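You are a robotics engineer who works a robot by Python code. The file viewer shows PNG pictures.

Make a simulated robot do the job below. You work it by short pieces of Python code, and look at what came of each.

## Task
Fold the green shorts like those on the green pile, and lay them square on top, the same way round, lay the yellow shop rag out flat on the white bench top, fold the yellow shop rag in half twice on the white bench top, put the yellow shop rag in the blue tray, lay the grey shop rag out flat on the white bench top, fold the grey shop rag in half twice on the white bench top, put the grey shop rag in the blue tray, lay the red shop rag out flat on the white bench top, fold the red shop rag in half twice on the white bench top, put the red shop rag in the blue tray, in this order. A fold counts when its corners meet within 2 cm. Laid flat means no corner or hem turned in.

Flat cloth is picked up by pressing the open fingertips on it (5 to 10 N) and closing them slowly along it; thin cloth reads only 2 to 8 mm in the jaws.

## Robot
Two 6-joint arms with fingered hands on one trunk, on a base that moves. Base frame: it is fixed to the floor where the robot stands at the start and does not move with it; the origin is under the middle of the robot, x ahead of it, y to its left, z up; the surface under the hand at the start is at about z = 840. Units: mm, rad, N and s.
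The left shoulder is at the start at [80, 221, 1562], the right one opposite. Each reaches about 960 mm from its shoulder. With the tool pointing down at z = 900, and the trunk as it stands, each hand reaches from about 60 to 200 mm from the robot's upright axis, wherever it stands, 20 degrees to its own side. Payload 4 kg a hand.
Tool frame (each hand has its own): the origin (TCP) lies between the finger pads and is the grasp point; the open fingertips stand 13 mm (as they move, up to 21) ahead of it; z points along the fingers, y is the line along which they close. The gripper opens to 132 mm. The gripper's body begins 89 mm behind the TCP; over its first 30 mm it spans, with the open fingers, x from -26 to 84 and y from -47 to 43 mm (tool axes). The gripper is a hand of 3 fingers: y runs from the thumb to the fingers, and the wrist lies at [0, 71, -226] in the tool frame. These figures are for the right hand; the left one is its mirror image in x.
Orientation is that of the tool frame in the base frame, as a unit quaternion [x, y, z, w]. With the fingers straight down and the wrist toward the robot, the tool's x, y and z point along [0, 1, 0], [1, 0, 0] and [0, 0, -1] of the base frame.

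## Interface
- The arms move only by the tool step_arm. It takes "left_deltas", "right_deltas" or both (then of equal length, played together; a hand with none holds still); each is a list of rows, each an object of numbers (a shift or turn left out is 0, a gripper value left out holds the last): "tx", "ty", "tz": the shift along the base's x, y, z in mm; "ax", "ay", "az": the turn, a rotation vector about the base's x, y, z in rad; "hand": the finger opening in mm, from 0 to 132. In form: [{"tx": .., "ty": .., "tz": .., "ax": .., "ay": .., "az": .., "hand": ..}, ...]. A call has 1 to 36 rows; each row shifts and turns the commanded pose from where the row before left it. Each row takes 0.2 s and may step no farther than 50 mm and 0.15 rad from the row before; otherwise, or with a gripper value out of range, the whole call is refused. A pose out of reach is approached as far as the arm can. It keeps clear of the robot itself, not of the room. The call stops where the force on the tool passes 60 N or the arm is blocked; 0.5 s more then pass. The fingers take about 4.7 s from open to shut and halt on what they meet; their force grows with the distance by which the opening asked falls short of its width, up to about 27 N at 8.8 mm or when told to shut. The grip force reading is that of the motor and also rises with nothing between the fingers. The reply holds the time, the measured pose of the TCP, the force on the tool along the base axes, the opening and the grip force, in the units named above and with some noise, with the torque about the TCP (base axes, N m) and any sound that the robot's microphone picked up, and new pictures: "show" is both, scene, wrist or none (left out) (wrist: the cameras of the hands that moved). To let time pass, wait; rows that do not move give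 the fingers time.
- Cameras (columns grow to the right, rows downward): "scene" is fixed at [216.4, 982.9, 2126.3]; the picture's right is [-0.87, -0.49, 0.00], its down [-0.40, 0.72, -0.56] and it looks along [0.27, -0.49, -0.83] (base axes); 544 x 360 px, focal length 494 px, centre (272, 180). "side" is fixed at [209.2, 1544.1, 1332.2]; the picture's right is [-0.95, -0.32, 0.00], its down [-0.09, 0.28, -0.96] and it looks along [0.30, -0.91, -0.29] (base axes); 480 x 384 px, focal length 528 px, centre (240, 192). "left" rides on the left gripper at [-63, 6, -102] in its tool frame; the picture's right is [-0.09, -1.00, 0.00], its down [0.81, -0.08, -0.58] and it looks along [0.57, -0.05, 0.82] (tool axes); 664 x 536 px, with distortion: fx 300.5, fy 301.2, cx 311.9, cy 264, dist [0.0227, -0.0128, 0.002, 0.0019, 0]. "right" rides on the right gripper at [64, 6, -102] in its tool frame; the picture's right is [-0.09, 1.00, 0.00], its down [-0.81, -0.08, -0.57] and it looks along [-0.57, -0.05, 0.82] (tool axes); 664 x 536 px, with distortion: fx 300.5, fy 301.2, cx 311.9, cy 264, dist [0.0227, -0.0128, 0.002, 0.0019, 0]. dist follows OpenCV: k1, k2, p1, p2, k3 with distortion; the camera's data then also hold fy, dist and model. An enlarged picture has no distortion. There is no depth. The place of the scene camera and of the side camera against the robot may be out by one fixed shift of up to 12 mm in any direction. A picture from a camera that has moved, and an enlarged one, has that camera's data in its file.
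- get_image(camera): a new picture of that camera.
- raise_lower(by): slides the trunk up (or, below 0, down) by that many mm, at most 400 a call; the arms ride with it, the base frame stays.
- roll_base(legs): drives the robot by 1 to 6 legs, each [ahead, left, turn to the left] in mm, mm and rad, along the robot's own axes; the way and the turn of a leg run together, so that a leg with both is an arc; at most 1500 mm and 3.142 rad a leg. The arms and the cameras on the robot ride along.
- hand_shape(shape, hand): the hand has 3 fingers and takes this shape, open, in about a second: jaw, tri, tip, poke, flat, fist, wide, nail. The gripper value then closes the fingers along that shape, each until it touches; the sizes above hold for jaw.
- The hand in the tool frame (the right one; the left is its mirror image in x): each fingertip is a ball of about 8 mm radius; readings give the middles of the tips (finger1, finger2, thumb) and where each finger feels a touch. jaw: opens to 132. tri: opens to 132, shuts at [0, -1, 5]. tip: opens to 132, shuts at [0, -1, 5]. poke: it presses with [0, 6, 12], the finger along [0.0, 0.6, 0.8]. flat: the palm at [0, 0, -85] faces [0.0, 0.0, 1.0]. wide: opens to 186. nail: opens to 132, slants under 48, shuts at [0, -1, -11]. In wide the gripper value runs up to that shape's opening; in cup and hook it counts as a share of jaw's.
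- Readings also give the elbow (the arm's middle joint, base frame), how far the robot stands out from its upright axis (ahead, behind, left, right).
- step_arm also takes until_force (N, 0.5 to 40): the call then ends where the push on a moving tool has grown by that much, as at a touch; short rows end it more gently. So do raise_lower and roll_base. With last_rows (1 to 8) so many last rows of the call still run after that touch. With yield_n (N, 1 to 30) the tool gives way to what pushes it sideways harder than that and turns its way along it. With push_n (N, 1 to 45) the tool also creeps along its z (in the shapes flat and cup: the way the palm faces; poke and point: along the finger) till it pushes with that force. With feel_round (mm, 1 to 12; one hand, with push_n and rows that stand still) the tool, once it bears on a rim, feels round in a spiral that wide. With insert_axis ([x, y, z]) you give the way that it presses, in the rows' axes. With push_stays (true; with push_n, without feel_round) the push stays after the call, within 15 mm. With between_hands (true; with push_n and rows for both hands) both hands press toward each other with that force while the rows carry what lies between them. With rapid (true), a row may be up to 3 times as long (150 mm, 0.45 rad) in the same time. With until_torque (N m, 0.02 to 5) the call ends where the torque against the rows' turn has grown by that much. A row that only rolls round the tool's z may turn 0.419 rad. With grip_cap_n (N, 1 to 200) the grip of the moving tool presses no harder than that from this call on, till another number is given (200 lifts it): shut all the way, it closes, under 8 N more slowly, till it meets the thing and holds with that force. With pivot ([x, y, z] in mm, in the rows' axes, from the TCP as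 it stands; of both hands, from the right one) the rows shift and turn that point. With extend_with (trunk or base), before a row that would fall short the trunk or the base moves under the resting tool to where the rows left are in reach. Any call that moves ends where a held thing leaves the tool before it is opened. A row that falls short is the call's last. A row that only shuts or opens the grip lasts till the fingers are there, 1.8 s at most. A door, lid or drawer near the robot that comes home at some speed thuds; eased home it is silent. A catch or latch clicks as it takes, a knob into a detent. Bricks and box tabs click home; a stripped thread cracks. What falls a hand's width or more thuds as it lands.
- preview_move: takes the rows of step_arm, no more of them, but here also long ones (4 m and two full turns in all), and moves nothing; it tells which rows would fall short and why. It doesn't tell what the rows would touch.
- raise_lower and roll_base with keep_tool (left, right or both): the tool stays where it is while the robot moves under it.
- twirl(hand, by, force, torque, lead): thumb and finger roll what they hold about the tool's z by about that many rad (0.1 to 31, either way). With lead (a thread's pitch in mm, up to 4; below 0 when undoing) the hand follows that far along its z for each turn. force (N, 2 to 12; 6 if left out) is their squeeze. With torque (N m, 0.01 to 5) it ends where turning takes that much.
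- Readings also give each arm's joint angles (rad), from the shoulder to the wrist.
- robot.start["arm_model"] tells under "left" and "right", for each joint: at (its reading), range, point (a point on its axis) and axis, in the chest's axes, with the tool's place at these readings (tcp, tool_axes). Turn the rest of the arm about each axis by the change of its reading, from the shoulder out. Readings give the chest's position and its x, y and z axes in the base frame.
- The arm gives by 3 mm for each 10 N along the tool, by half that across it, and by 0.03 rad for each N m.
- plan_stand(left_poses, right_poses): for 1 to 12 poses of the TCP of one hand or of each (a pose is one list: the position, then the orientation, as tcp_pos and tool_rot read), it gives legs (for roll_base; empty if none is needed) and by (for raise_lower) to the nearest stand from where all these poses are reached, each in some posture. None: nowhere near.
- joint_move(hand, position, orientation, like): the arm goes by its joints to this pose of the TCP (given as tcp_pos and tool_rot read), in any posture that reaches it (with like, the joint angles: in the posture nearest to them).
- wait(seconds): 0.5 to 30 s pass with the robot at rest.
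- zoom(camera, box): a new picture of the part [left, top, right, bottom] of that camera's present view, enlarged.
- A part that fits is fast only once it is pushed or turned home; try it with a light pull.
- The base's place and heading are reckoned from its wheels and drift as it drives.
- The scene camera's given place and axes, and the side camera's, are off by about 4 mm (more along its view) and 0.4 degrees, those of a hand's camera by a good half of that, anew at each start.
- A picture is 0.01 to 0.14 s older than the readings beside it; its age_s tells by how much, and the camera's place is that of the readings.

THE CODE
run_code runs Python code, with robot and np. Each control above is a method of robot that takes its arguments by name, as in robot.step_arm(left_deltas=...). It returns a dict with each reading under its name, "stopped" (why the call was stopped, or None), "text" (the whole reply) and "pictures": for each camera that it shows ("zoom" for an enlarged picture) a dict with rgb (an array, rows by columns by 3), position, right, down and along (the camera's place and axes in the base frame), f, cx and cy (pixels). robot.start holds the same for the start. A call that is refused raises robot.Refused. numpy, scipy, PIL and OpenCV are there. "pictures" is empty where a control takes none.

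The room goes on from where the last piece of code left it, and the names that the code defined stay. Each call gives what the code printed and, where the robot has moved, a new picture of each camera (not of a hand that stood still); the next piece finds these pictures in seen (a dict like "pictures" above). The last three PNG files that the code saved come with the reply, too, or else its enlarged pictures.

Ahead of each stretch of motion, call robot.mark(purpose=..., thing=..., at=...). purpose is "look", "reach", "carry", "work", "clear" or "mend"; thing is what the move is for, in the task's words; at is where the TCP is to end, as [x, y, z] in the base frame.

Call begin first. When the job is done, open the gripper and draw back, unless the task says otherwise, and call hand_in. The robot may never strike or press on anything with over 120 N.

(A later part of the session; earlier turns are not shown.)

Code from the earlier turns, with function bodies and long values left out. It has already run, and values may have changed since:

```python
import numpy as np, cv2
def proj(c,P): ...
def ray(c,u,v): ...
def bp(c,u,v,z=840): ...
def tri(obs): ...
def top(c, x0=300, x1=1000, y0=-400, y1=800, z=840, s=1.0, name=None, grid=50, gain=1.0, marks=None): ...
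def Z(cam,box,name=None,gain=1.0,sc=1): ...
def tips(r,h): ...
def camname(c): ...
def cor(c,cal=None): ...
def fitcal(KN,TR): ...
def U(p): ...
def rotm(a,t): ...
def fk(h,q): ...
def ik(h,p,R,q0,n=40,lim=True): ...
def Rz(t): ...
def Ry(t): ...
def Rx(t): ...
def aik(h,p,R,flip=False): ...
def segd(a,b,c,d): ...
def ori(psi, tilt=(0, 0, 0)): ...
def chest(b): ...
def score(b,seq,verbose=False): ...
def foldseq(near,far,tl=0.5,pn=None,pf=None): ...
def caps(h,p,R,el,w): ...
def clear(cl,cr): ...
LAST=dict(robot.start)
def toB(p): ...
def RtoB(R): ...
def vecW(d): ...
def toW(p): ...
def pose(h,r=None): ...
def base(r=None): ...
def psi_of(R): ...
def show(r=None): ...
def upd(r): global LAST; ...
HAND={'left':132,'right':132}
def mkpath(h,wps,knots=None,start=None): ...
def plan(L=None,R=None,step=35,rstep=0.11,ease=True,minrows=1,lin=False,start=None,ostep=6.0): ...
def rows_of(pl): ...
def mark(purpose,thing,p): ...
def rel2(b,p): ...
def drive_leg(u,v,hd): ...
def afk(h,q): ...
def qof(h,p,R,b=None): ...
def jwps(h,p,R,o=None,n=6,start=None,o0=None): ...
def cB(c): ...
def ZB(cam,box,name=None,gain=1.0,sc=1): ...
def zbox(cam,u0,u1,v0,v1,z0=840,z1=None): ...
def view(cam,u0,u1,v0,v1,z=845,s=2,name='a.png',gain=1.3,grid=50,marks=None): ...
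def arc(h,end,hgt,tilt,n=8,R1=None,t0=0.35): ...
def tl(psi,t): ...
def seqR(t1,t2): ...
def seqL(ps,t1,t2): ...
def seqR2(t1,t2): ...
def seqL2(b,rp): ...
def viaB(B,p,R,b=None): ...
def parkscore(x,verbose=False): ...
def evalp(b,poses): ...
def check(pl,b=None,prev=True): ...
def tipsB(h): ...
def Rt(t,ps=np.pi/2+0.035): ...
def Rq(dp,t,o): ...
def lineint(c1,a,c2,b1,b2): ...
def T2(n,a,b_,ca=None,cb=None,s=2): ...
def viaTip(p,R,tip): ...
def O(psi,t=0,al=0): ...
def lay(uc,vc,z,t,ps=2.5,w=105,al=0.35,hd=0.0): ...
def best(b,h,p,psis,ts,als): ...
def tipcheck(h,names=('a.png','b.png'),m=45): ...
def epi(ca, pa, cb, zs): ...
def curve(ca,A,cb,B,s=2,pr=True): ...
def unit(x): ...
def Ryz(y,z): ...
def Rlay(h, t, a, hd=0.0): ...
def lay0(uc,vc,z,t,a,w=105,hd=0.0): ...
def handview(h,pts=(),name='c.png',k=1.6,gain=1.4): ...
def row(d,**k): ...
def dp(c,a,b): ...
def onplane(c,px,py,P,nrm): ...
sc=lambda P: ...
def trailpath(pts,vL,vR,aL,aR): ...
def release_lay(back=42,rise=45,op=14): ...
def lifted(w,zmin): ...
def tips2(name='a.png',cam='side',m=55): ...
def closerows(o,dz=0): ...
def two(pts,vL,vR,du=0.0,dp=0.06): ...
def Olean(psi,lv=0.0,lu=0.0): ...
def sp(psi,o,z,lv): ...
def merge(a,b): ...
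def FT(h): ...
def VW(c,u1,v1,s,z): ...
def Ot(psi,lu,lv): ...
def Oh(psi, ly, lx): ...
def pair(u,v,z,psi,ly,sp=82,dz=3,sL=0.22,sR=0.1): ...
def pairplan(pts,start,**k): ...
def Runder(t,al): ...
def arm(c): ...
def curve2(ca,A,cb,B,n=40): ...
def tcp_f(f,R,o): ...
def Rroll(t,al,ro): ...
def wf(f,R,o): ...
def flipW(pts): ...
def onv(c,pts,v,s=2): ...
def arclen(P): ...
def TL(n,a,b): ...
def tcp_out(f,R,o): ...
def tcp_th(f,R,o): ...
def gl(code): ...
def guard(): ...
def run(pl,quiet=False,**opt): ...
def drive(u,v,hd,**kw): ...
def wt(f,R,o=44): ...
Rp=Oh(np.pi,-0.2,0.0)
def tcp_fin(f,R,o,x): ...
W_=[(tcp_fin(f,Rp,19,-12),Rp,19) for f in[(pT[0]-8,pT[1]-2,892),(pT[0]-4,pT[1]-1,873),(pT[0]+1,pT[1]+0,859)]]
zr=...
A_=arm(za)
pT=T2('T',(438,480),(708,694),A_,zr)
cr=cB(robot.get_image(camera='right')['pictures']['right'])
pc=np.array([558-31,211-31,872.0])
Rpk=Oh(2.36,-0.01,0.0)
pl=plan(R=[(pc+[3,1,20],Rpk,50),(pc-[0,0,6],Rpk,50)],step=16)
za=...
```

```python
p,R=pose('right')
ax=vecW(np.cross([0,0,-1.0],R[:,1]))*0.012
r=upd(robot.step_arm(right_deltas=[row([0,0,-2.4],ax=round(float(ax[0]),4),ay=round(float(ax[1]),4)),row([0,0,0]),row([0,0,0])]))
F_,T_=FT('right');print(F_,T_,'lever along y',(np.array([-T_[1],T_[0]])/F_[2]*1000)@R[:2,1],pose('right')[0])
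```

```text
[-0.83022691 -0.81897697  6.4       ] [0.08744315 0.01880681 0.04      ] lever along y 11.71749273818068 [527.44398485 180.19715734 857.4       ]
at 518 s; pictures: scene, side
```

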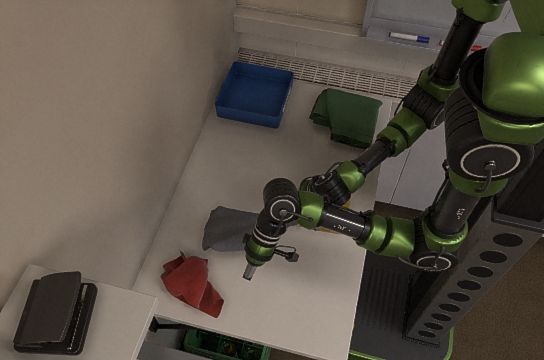

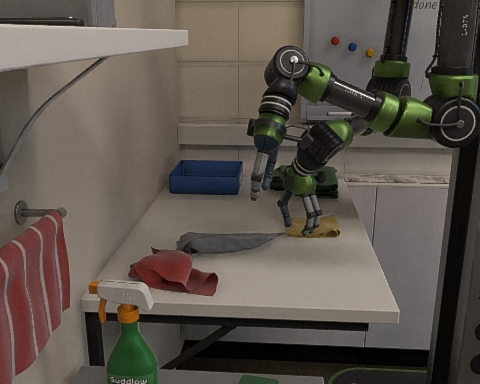

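```python
mark('work','yellow shop rag',pose('right')[0])
r=upd(robot.step_arm(right_deltas=[row([0,0,-2.8],ax=round(float(ax[0]),4),ay=round(float(ax[1]),4)),row([0,0,0],hand=0),row([0,0,0],hand=0)],grip_cap_n=12));HAND['right']=0.0
show();print(FT('right'))
za=ZB('side',zbox('side',430,600,100,225,838,900),'a.png',1.6,2)
zr=ZB('right',[200,130,440,380],'c.png',1.7,2)
```

```text
t 522.0 stopped None base [ 177.39  135.19   -0.01 1535.2 ]
left [ 619.8  430.6 1030.1] psi -1.71 z [ 0.18 -0.13 -0.97] F [ 0.   0.2 -2.1] open 38.6 grip 0.1 q [ 0.12 -0.15  2.12 -0.53 -1.62 -1.87]
right [527.8 180.7 855.9] psi 2.35 z [-0.01  0.01 -1.  ] F [ 0.3 -0.4 10.4] open 9.9 grip 12.1 q [-0.96  0.04  1.42 -0.67 -1.58 -1.36]
  | right joints allow a turn about the tool's z of: [1.047, -1.396]
  | stops so far: 2, the hardest at 65 N
(array([ 0.31264193, -0.3901987 , 10.4       ]), array([-0.05396873, -0.08937212,  0.        ]))
at 522 s; pictures: scene, right, side, a.png, c.png
```

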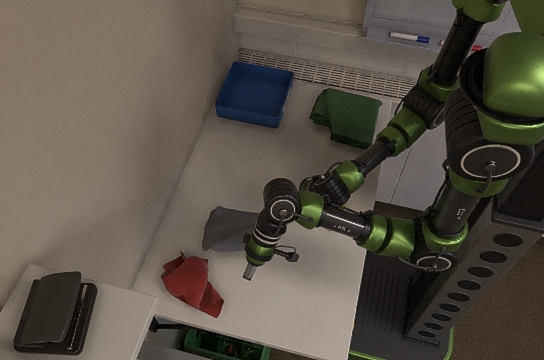

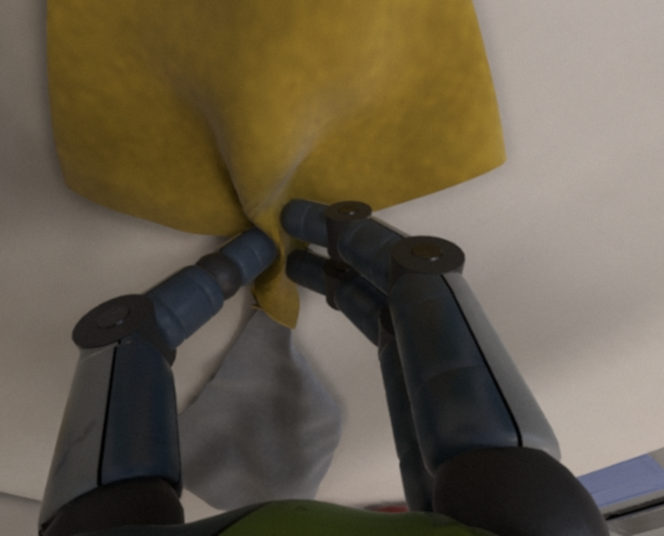

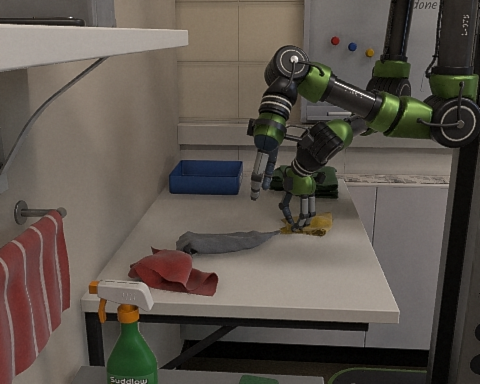

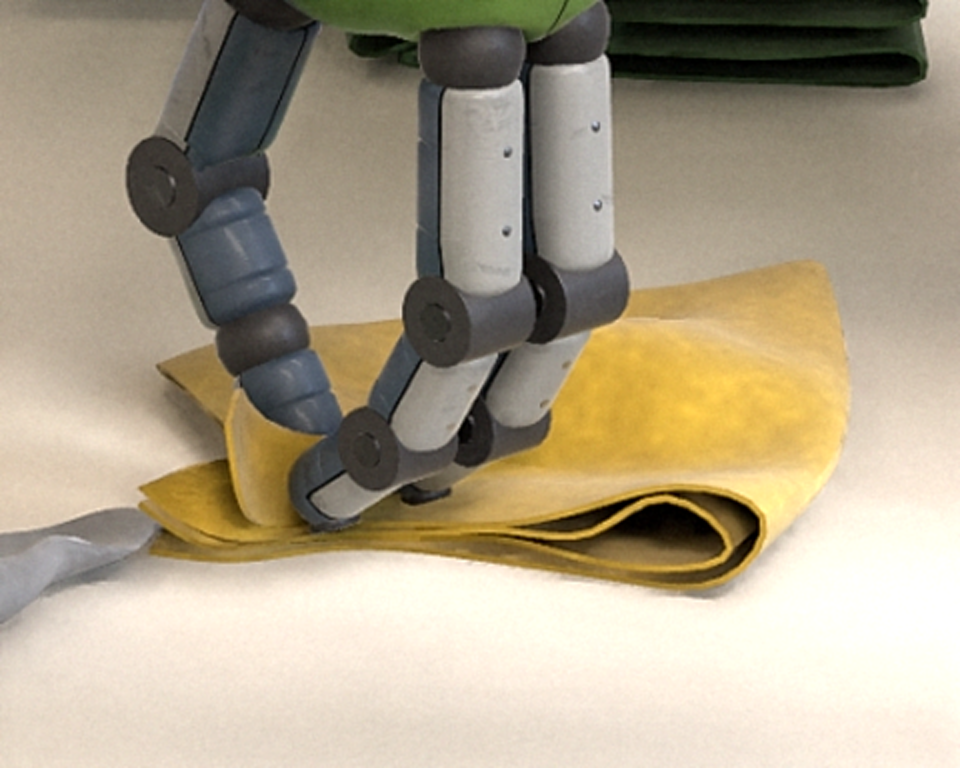

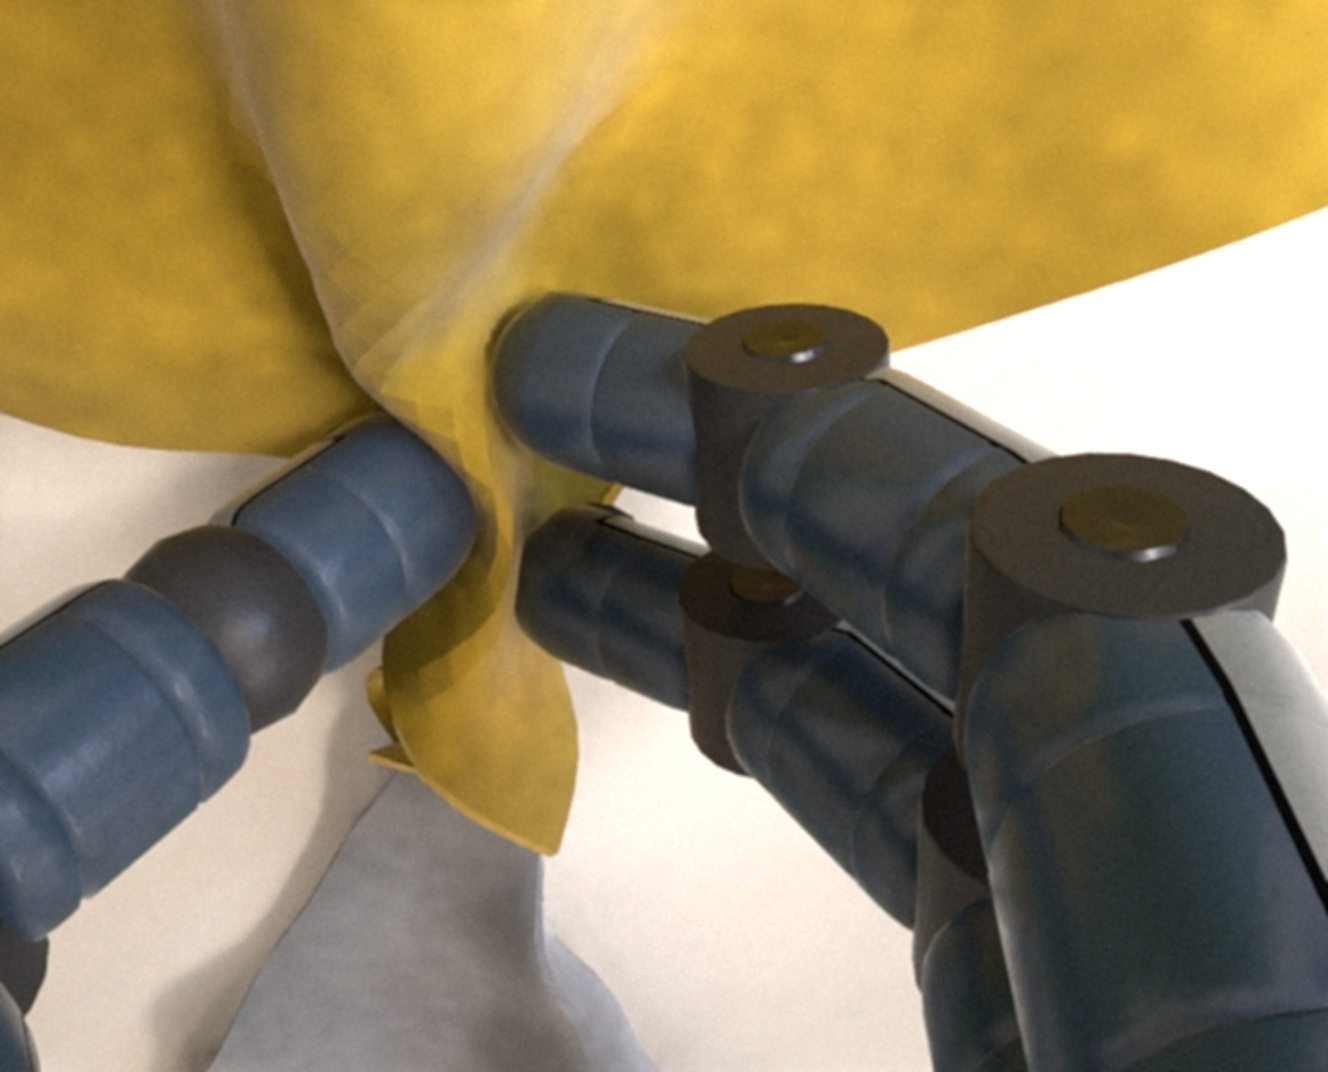

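```python
p,R=pose('right')
pl=plan(R=[(p+[0,0,20],R,0),(p+[25,-5,65],R,0)],step=12)
if check(pl):
    mark('carry','yellow shop rag',(850,-192,860))
    run(pl)
za=ZB('side',zbox('side',420,640,100,225,838,950),'a.png',1.6,2)
cl=handview('left',(),'b.png')
cr=handview('right',(),'c.png')
```

```text
rows 8 margin(row,joint) {'right': (0.33, 8, 4)} clear (87, 8)
every row is in reach
t 524.4 stopped None base [ 178.41  135.14   -0.01 1535.2 ]
left [ 620.1  430.6 1030. ] psi -1.71 z [ 0.18 -0.13 -0.97] F [ 0.2  0.8 -1.6] open 38.6 grip 0.0 q [ 0.12 -0.15  2.12 -0.53 -1.62 -1.87]
right [551.7 175.1 917.2] psi 2.35 z [-0.01  0.02 -1.  ] F [-0.3 -0.  -0.3] open 7.1 grip 11.8 q [-0.9   0.04  1.59 -0.68 -1.68 -1.52]
  | right joints allow a turn about the tool's z of: [0.524, -1.396]
  | stops so far: 2, the hardest at 65 N
at 524 s; pictures: scene, right, side, a.png, b.png, c.png
```

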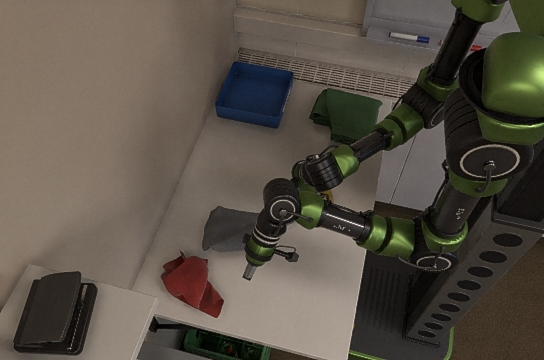

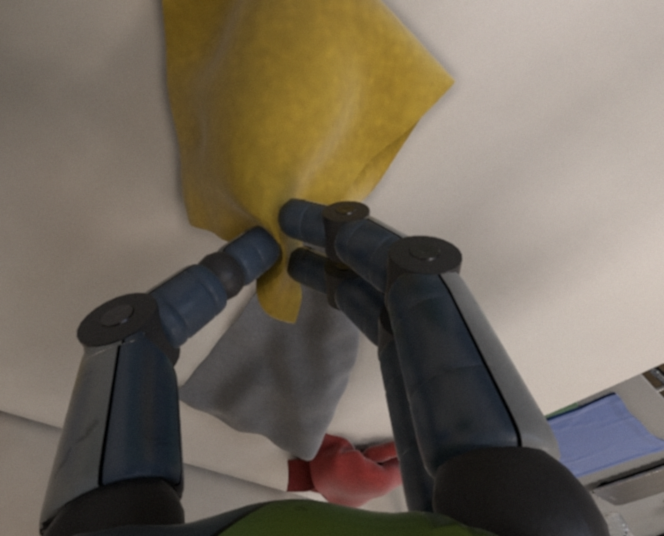

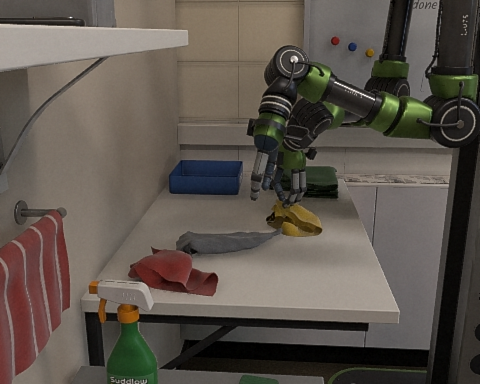

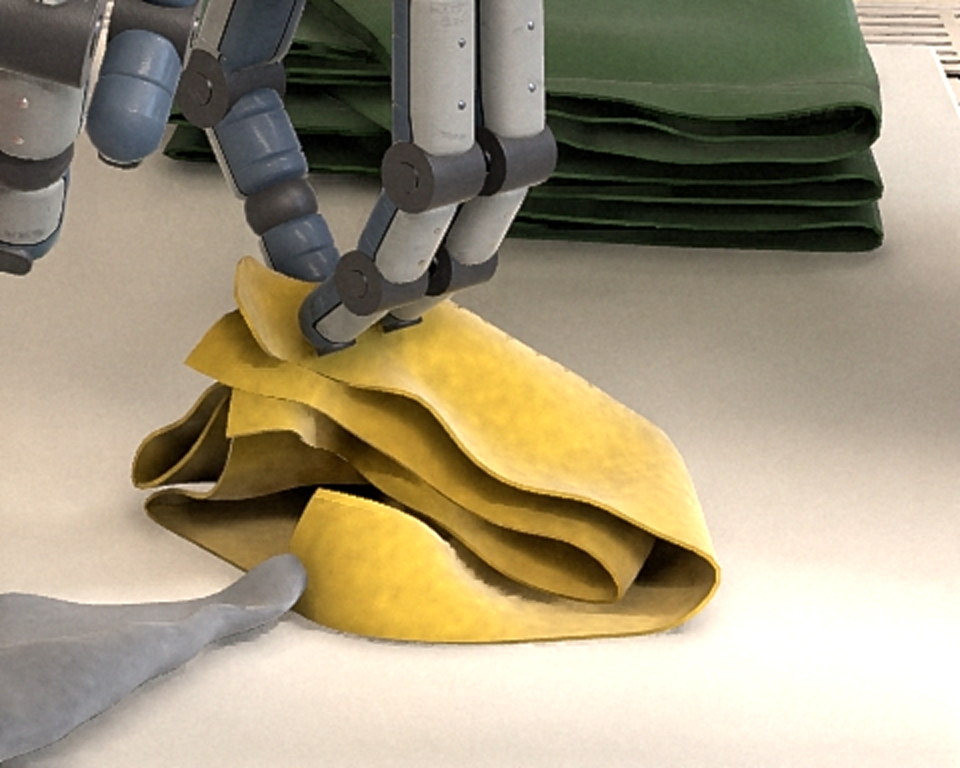

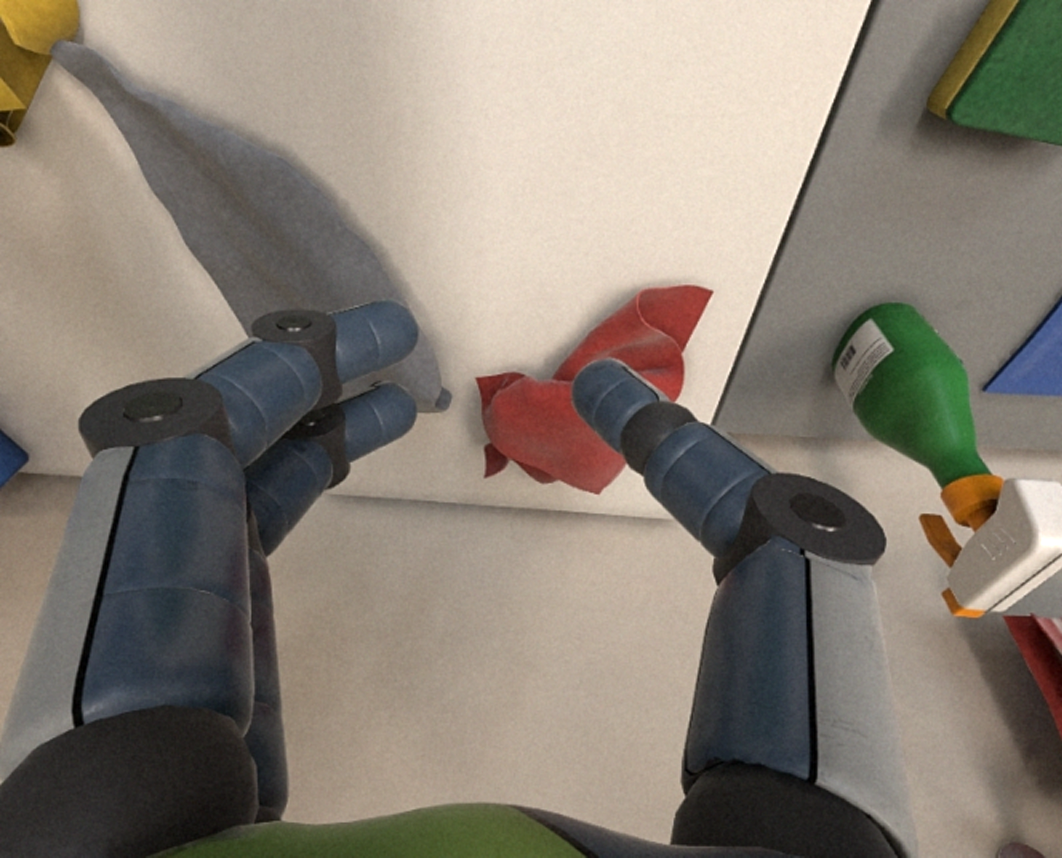

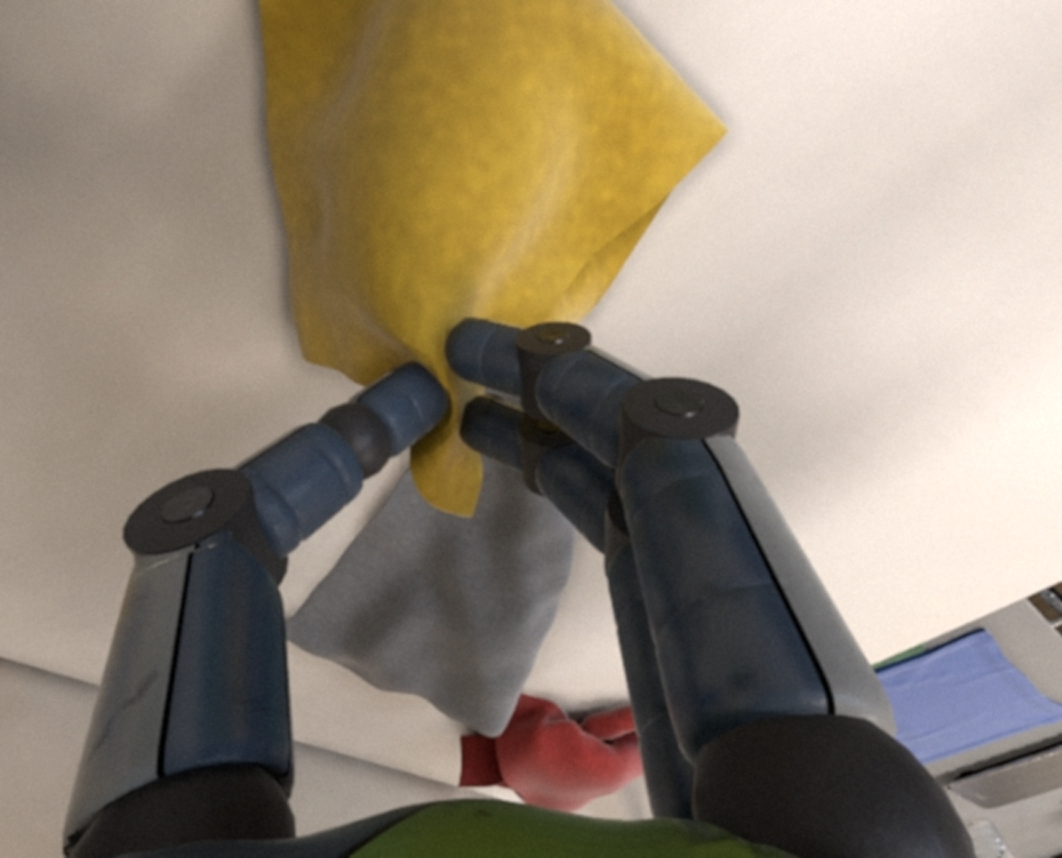

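```python
p,R=pose('right')
pl=plan(R=[(p+[-34,0,-4],R,0)],step=8)
if check(pl):
    mark('mend','yellow shop rag',(515,176,862))
    run(pl)
za=ZB('side',zbox('side',400,620,100,225,838,950),'a.png',1.6,2)
zb=ZB('scene',zbox('scene',390,620,60,240,838,900),'b.png',1.4,2)
```

```text
rows 7 margin(row,joint) {'right': (0.3, 7, 4)} clear (80, 7)
every row is in reach
t 526.1 stopped None base [ 178.19  135.09   -0.01 1535.2 ]
left [ 620.1  430.6 1029.9] psi -1.71 z [ 0.18 -0.13 -0.97] F [ 0.8  0.8 -1.8] open 38.6 grip 0.1 q [ 0.12 -0.15  2.12 -0.53 -1.62 -1.87]
right [517.6 174.8 912.5] psi 2.35 z [-0.01  0.02 -1.  ] F [ 0.7 -0.2 -0.6] open 7.1 grip 12.0 q [-0.97 -0.02  1.64 -0.68 -1.72 -1.46]
  | right joints allow a turn about the tool's z of: [0.524, -1.396]
  | stops so far: 2, the hardest at 65 N
at 526 s; pictures: scene, right, side, a.png, b.png
```

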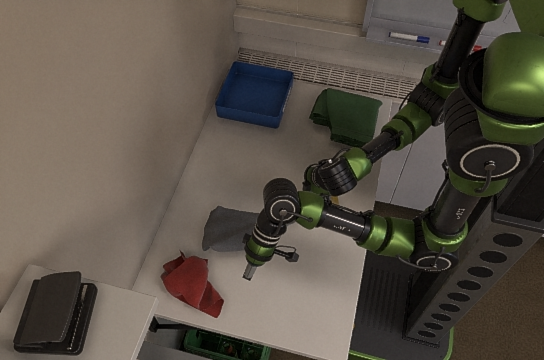

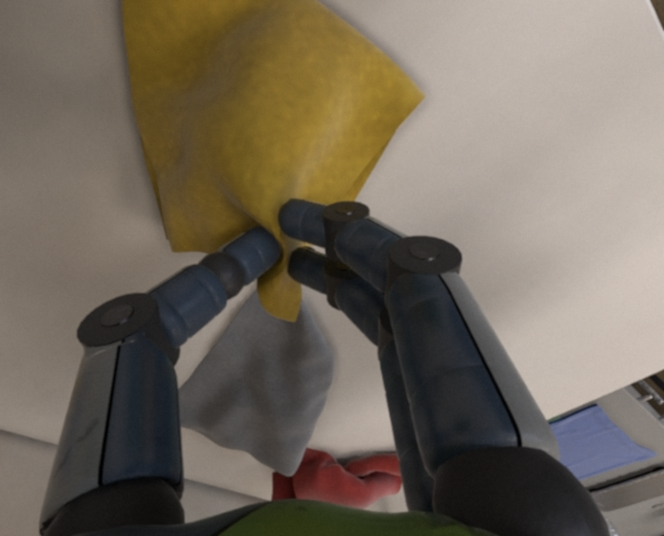

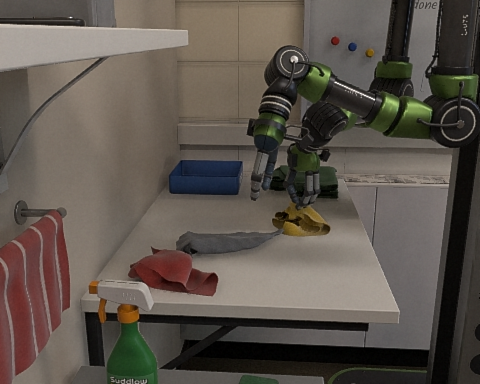

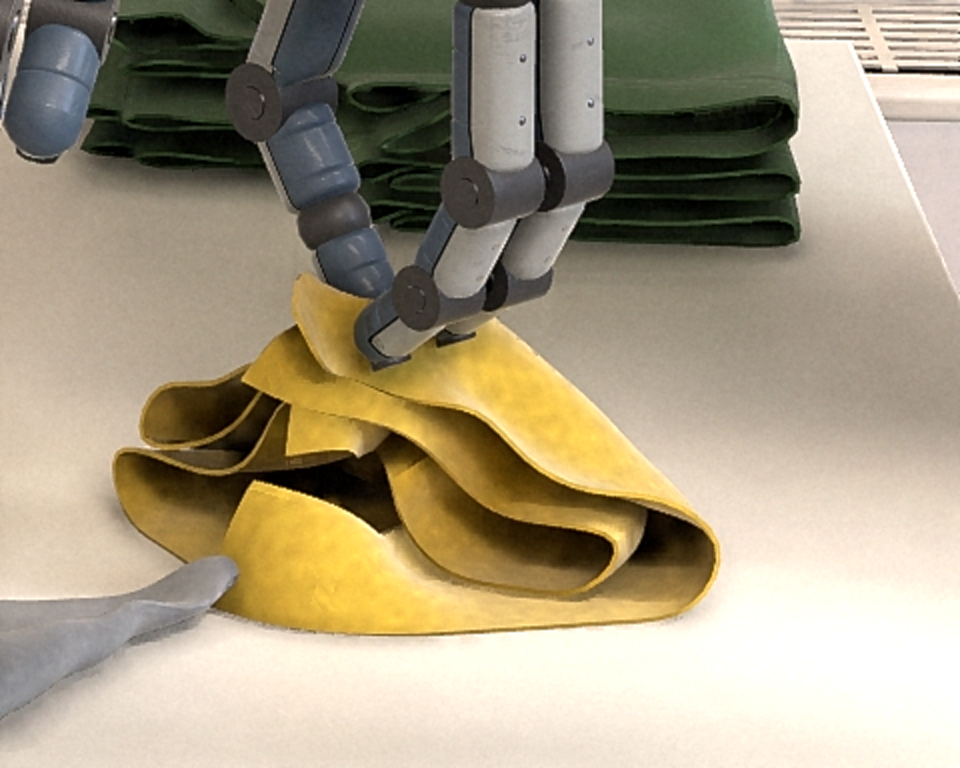

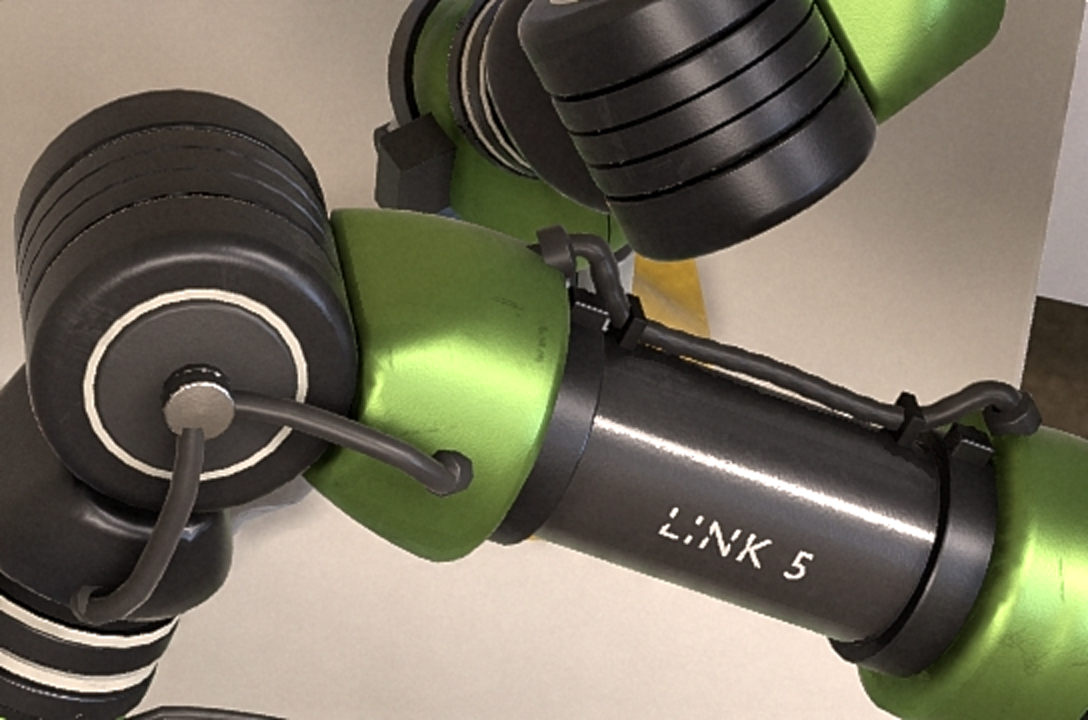

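```python
p,R=pose('right')
pl=plan(R=[((529,178,890),R,0),((532,180,872),R,0)],step=8)
if check(pl):
    run(pl)
za=ZB('side',zbox('side',420,600,100,225,838,910),'a.png',1.6,2)
zl=ZB('left',[0,0,140,110],'b.png',1.7,2)
```

```text
rows 8 margin(row,joint) {'right': (0.3, 0, 4)} clear (80, 0)
every row is in reach
t 528.0 stopped None base [ 178.34  135.26   -0.01 1535.2 ]
left [ 620.1  430.7 1029.8] psi -1.71 z [ 0.18 -0.13 -0.97] F [ 1.3  0.6 -2.4] open 38.6 grip 0.1 q [ 0.12 -0.15  2.12 -0.53 -1.62 -1.87]
right [531.8 180.2 872.7] psi 2.35 z [-0.01  0.02 -1.  ] F [-0.1 -0.1  0.1] open 7.1 grip 12.1 q [-0.95  0.03  1.47 -0.67 -1.61 -1.4 ]
  | right joints allow a turn about the tool's z of: [0.698, -1.396]
  | stops so far: 2, the hardest at 65 N
at 528 s; pictures: scene, right, side, a.png, b.png
```

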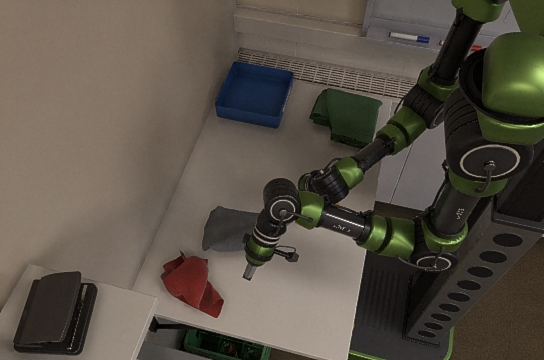

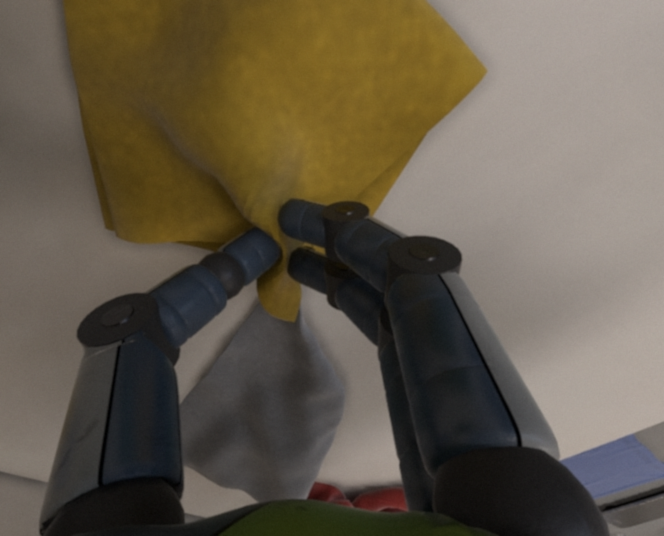

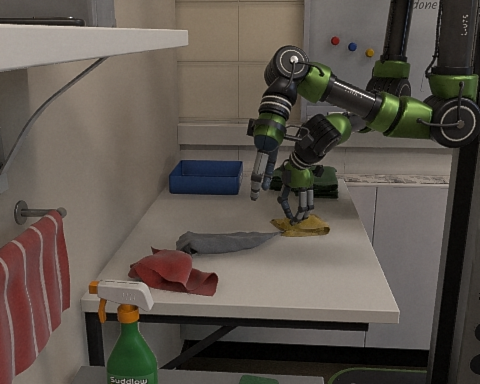

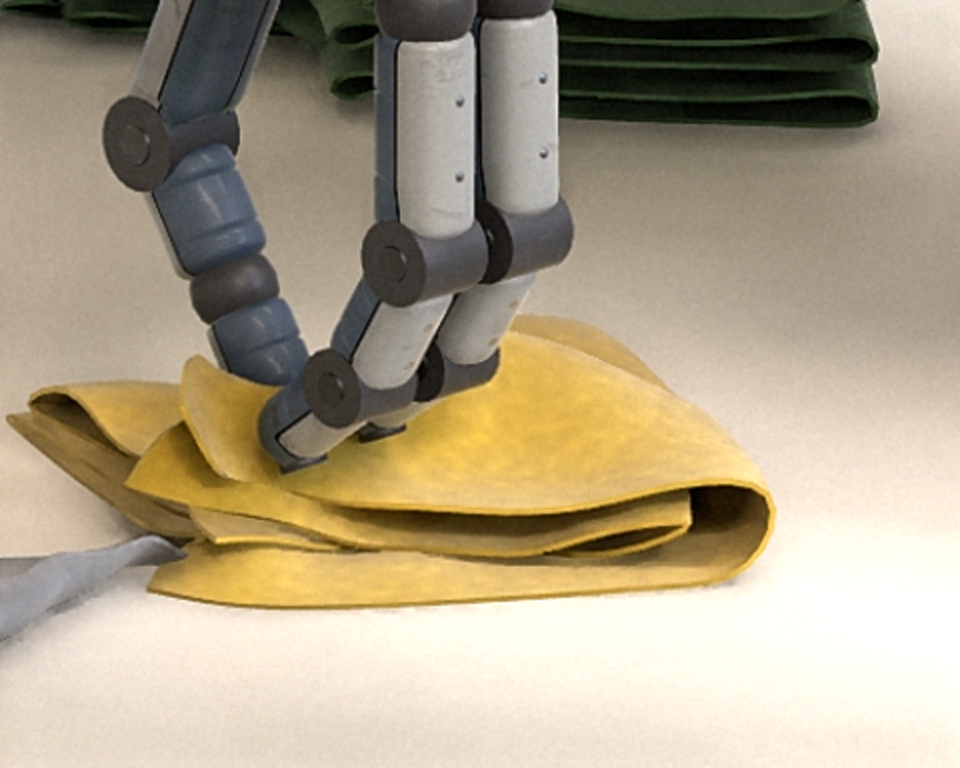

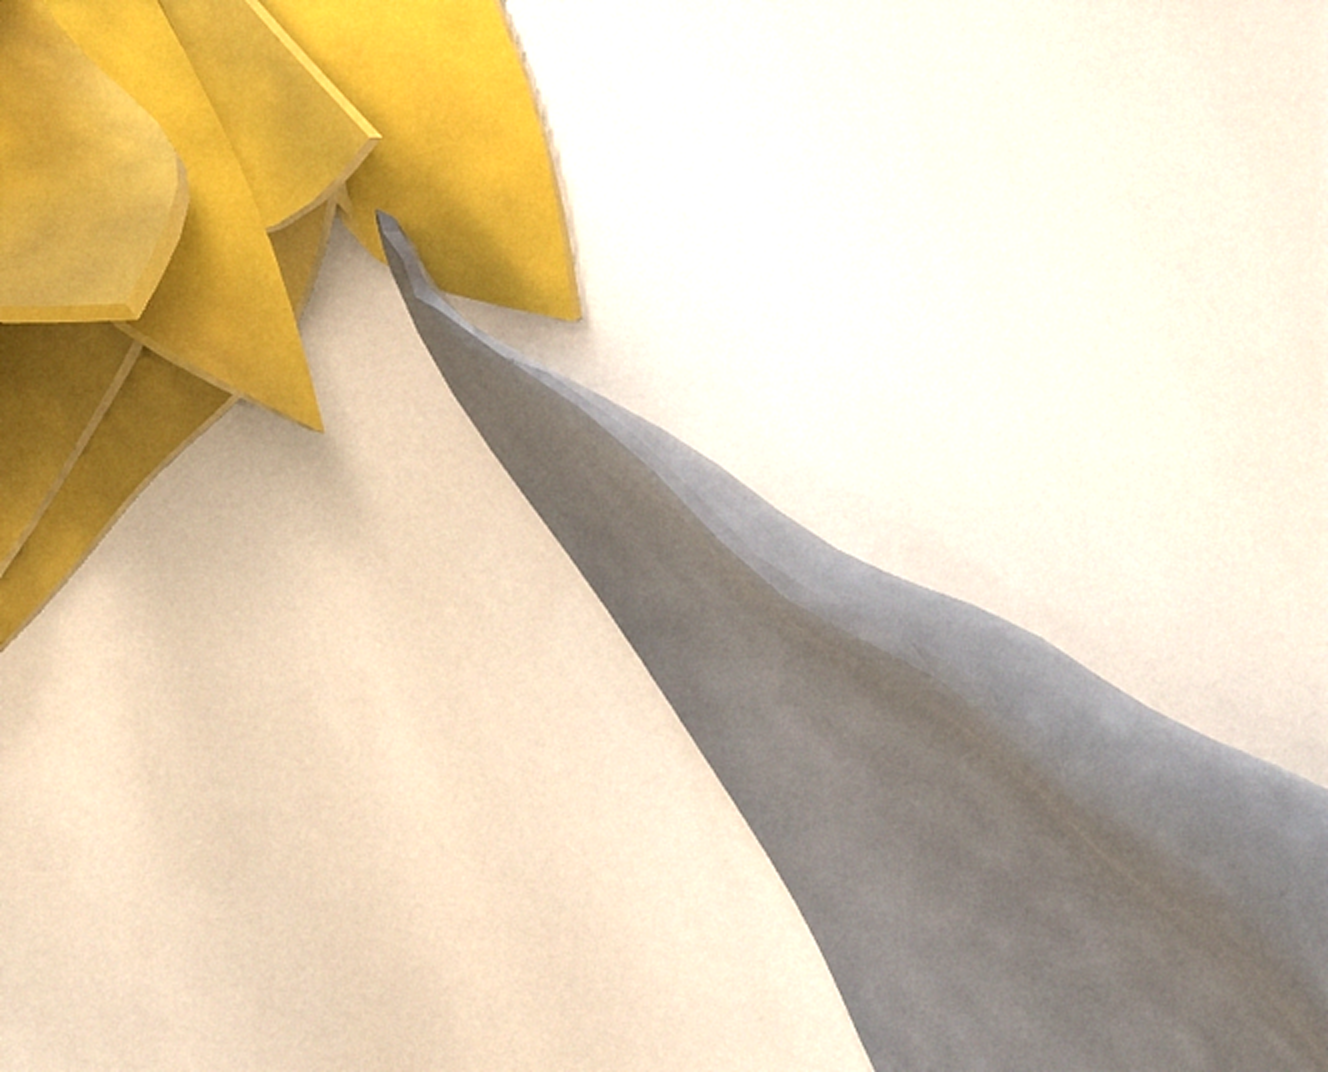

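```python
r=upd(robot.step_arm(right_deltas=[row([0,0,0],hand=44)]));HAND['right']=44.0
pl=plan(R=[((540,178,900),Rpk,44),((590,160,935),Oh(2.8,0.3,0),44)],step=16)
if check(pl):
    mark('clear','yellow shop rag',(590,160,935))
    run(pl)
za=ZB('side',zbox('side',420,620,100,225,838,900),'a.png',1.6,2)
zl=ZB('left',[0,0,140,110],'b.png',1.7,2)
cr=handview('right',(),'c.png')
```

```text
rows 9 margin(row,joint) {'right': (0.35, 3, 4)} clear (89, 3)
every row is in reach
t 531.5 stopped None base [ 178.48  135.02   -0.01 1535.2 ]
left [ 619.8  430.6 1030. ] psi -1.71 z [ 0.18 -0.13 -0.97] F [ 0.2 -0.5 -2.9] open 38.6 grip 0.2 q [ 0.12 -0.15  2.13 -0.53 -1.62 -1.87]
right [590.1 159.5 935.1] psi 2.8 z [-0.27  0.1  -0.96] F [-0.2 -0.8 -0.7] open 43.5 grip 0.1 q [-0.65  0.09  1.62 -0.34 -1.48 -2.16]
  | right joints allow a turn about the tool's z of: [0.873, -0.698]
  | stops so far: 2, the hardest at 65 N
at 531 s; pictures: scene, right, side, a.png, b.png, c.png
```

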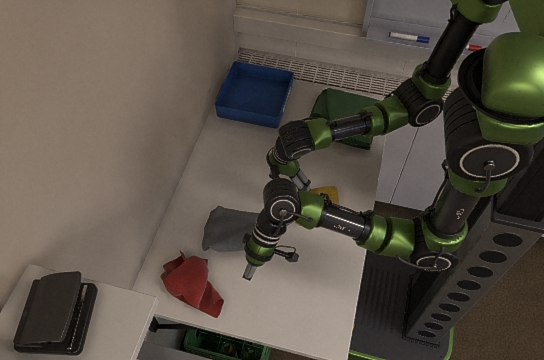

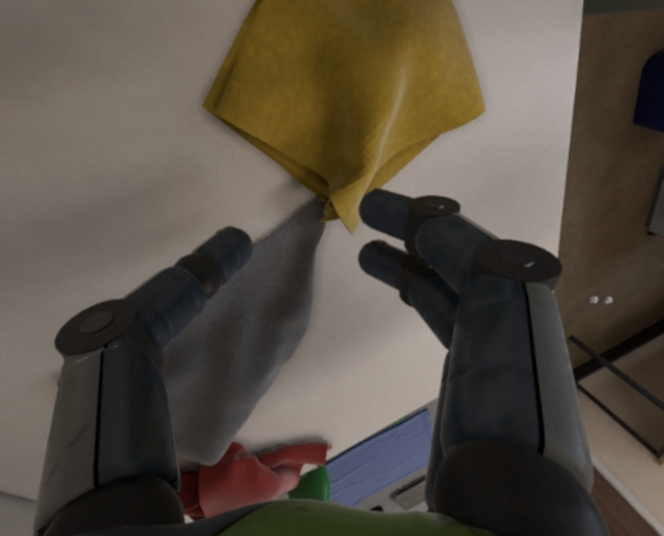

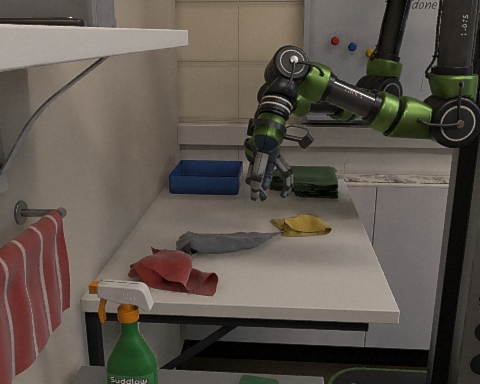

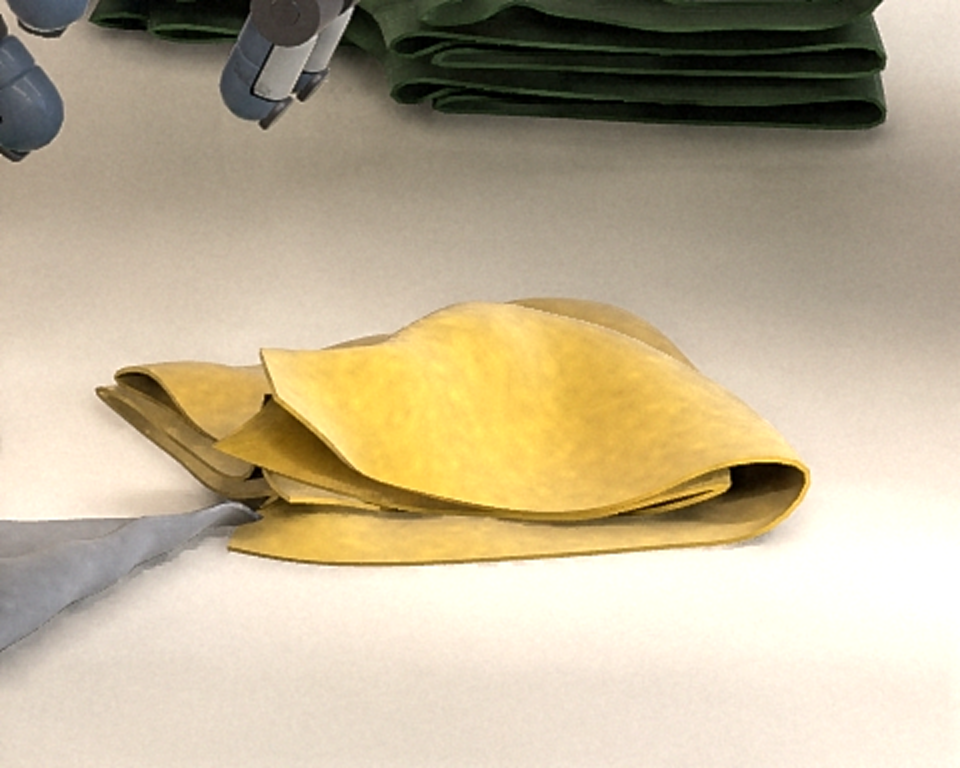

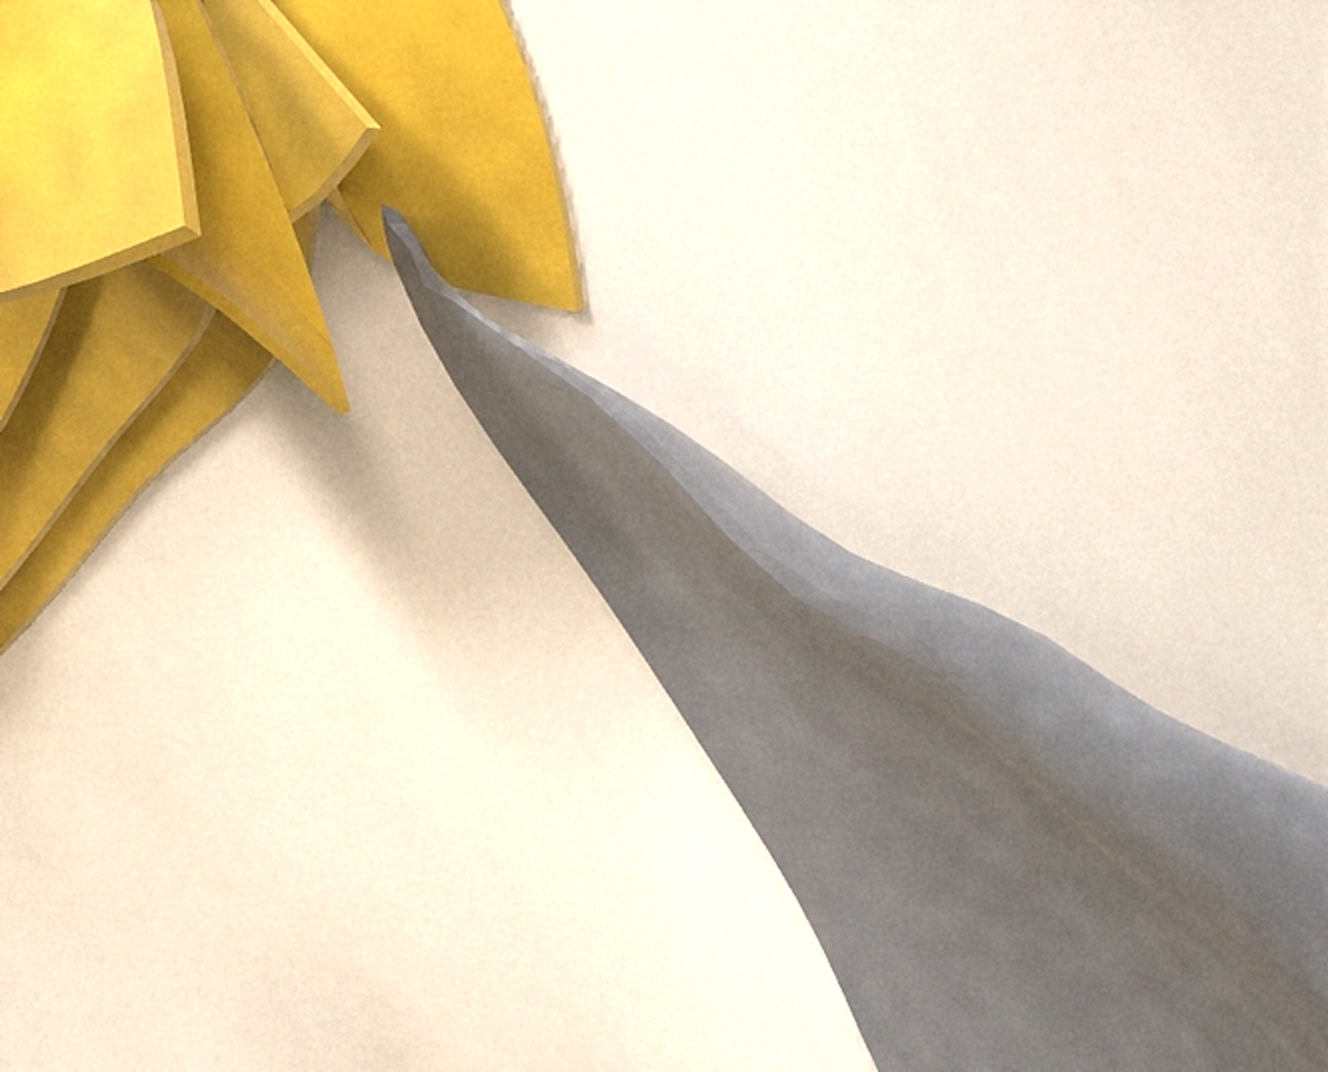

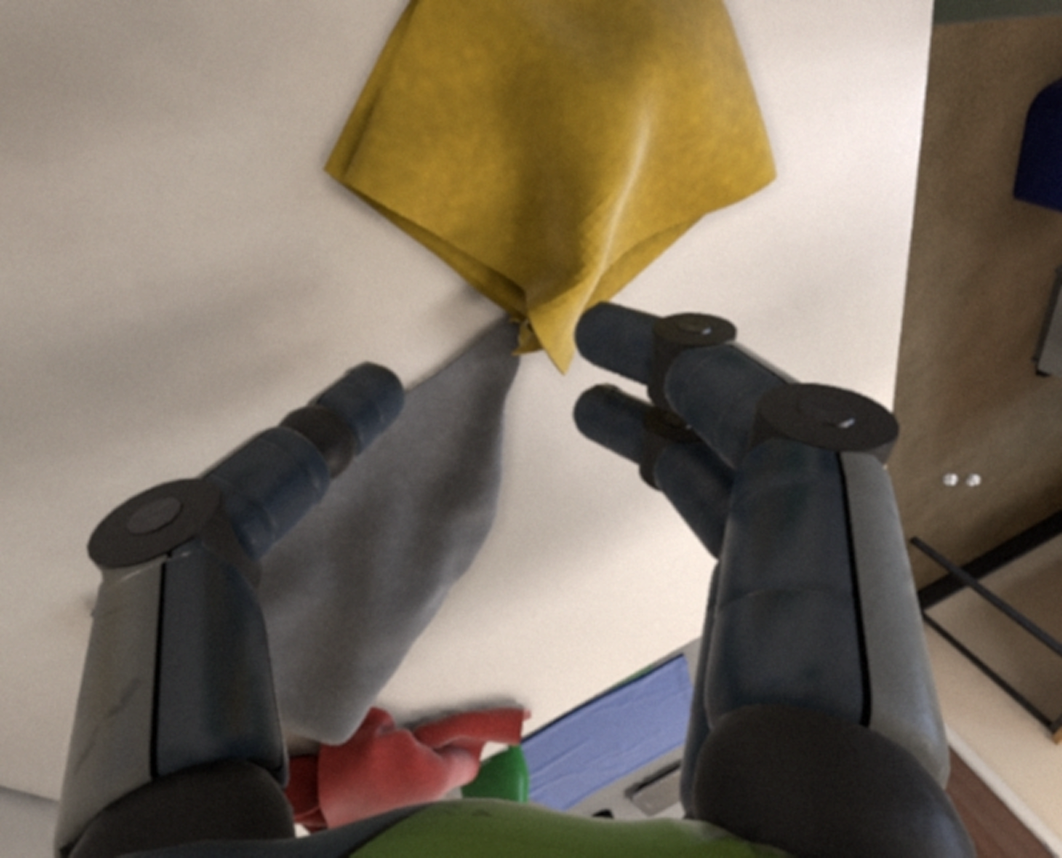

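```python
A_=arm(za)
def TR(n,a,b,c2=None,s2=1.6): p,e=tri([(A_,a[0]/2,a[1]/2),(c2 or cr,b[0]/s2,b[1]/s2)]);print(n,p,e);return p
TR('F',(97,391),(325,170));TR('S',(808,480),(775,175));TR('T',(261,350),(565,373));TR('Th',(214,447),(513,355))
TR('A',(228,547),(582,312),zl,2);TR('W',(290,503),(378,128),zl,2);TR('Th',(214,447),(348,411),zl,2);TR('T',(261,350),(198,232),zl,2);TR('link',(260,517),(385,208),zl,2)
top(cr,400,640,40,260,z=850,s=4,name='a.png',gain=1.5,grid=20)
```

```text
F [601.7 107.1 841.5] [1.5, 1.5]
S [444.  188.5 853.9] [1.8, 1.8]
T [563.9 199.1 885.8] [0.1, 0.1]
Th [574.9 195.4 861.3] [1.4, 1.4]
A [569.3 207.1 842.4] [0.6, 0.6]
W [556.  206.7 853.1] [0.7, 0.7]
Th [572.8 198.3 862.4] [0.7, 0.7]
T [560.9 225.4 894.6] [3.4, 3.4]
link [561.9 196.4 845.5] [1.0, 1.0]
at 531 s; pictures: a.png
```

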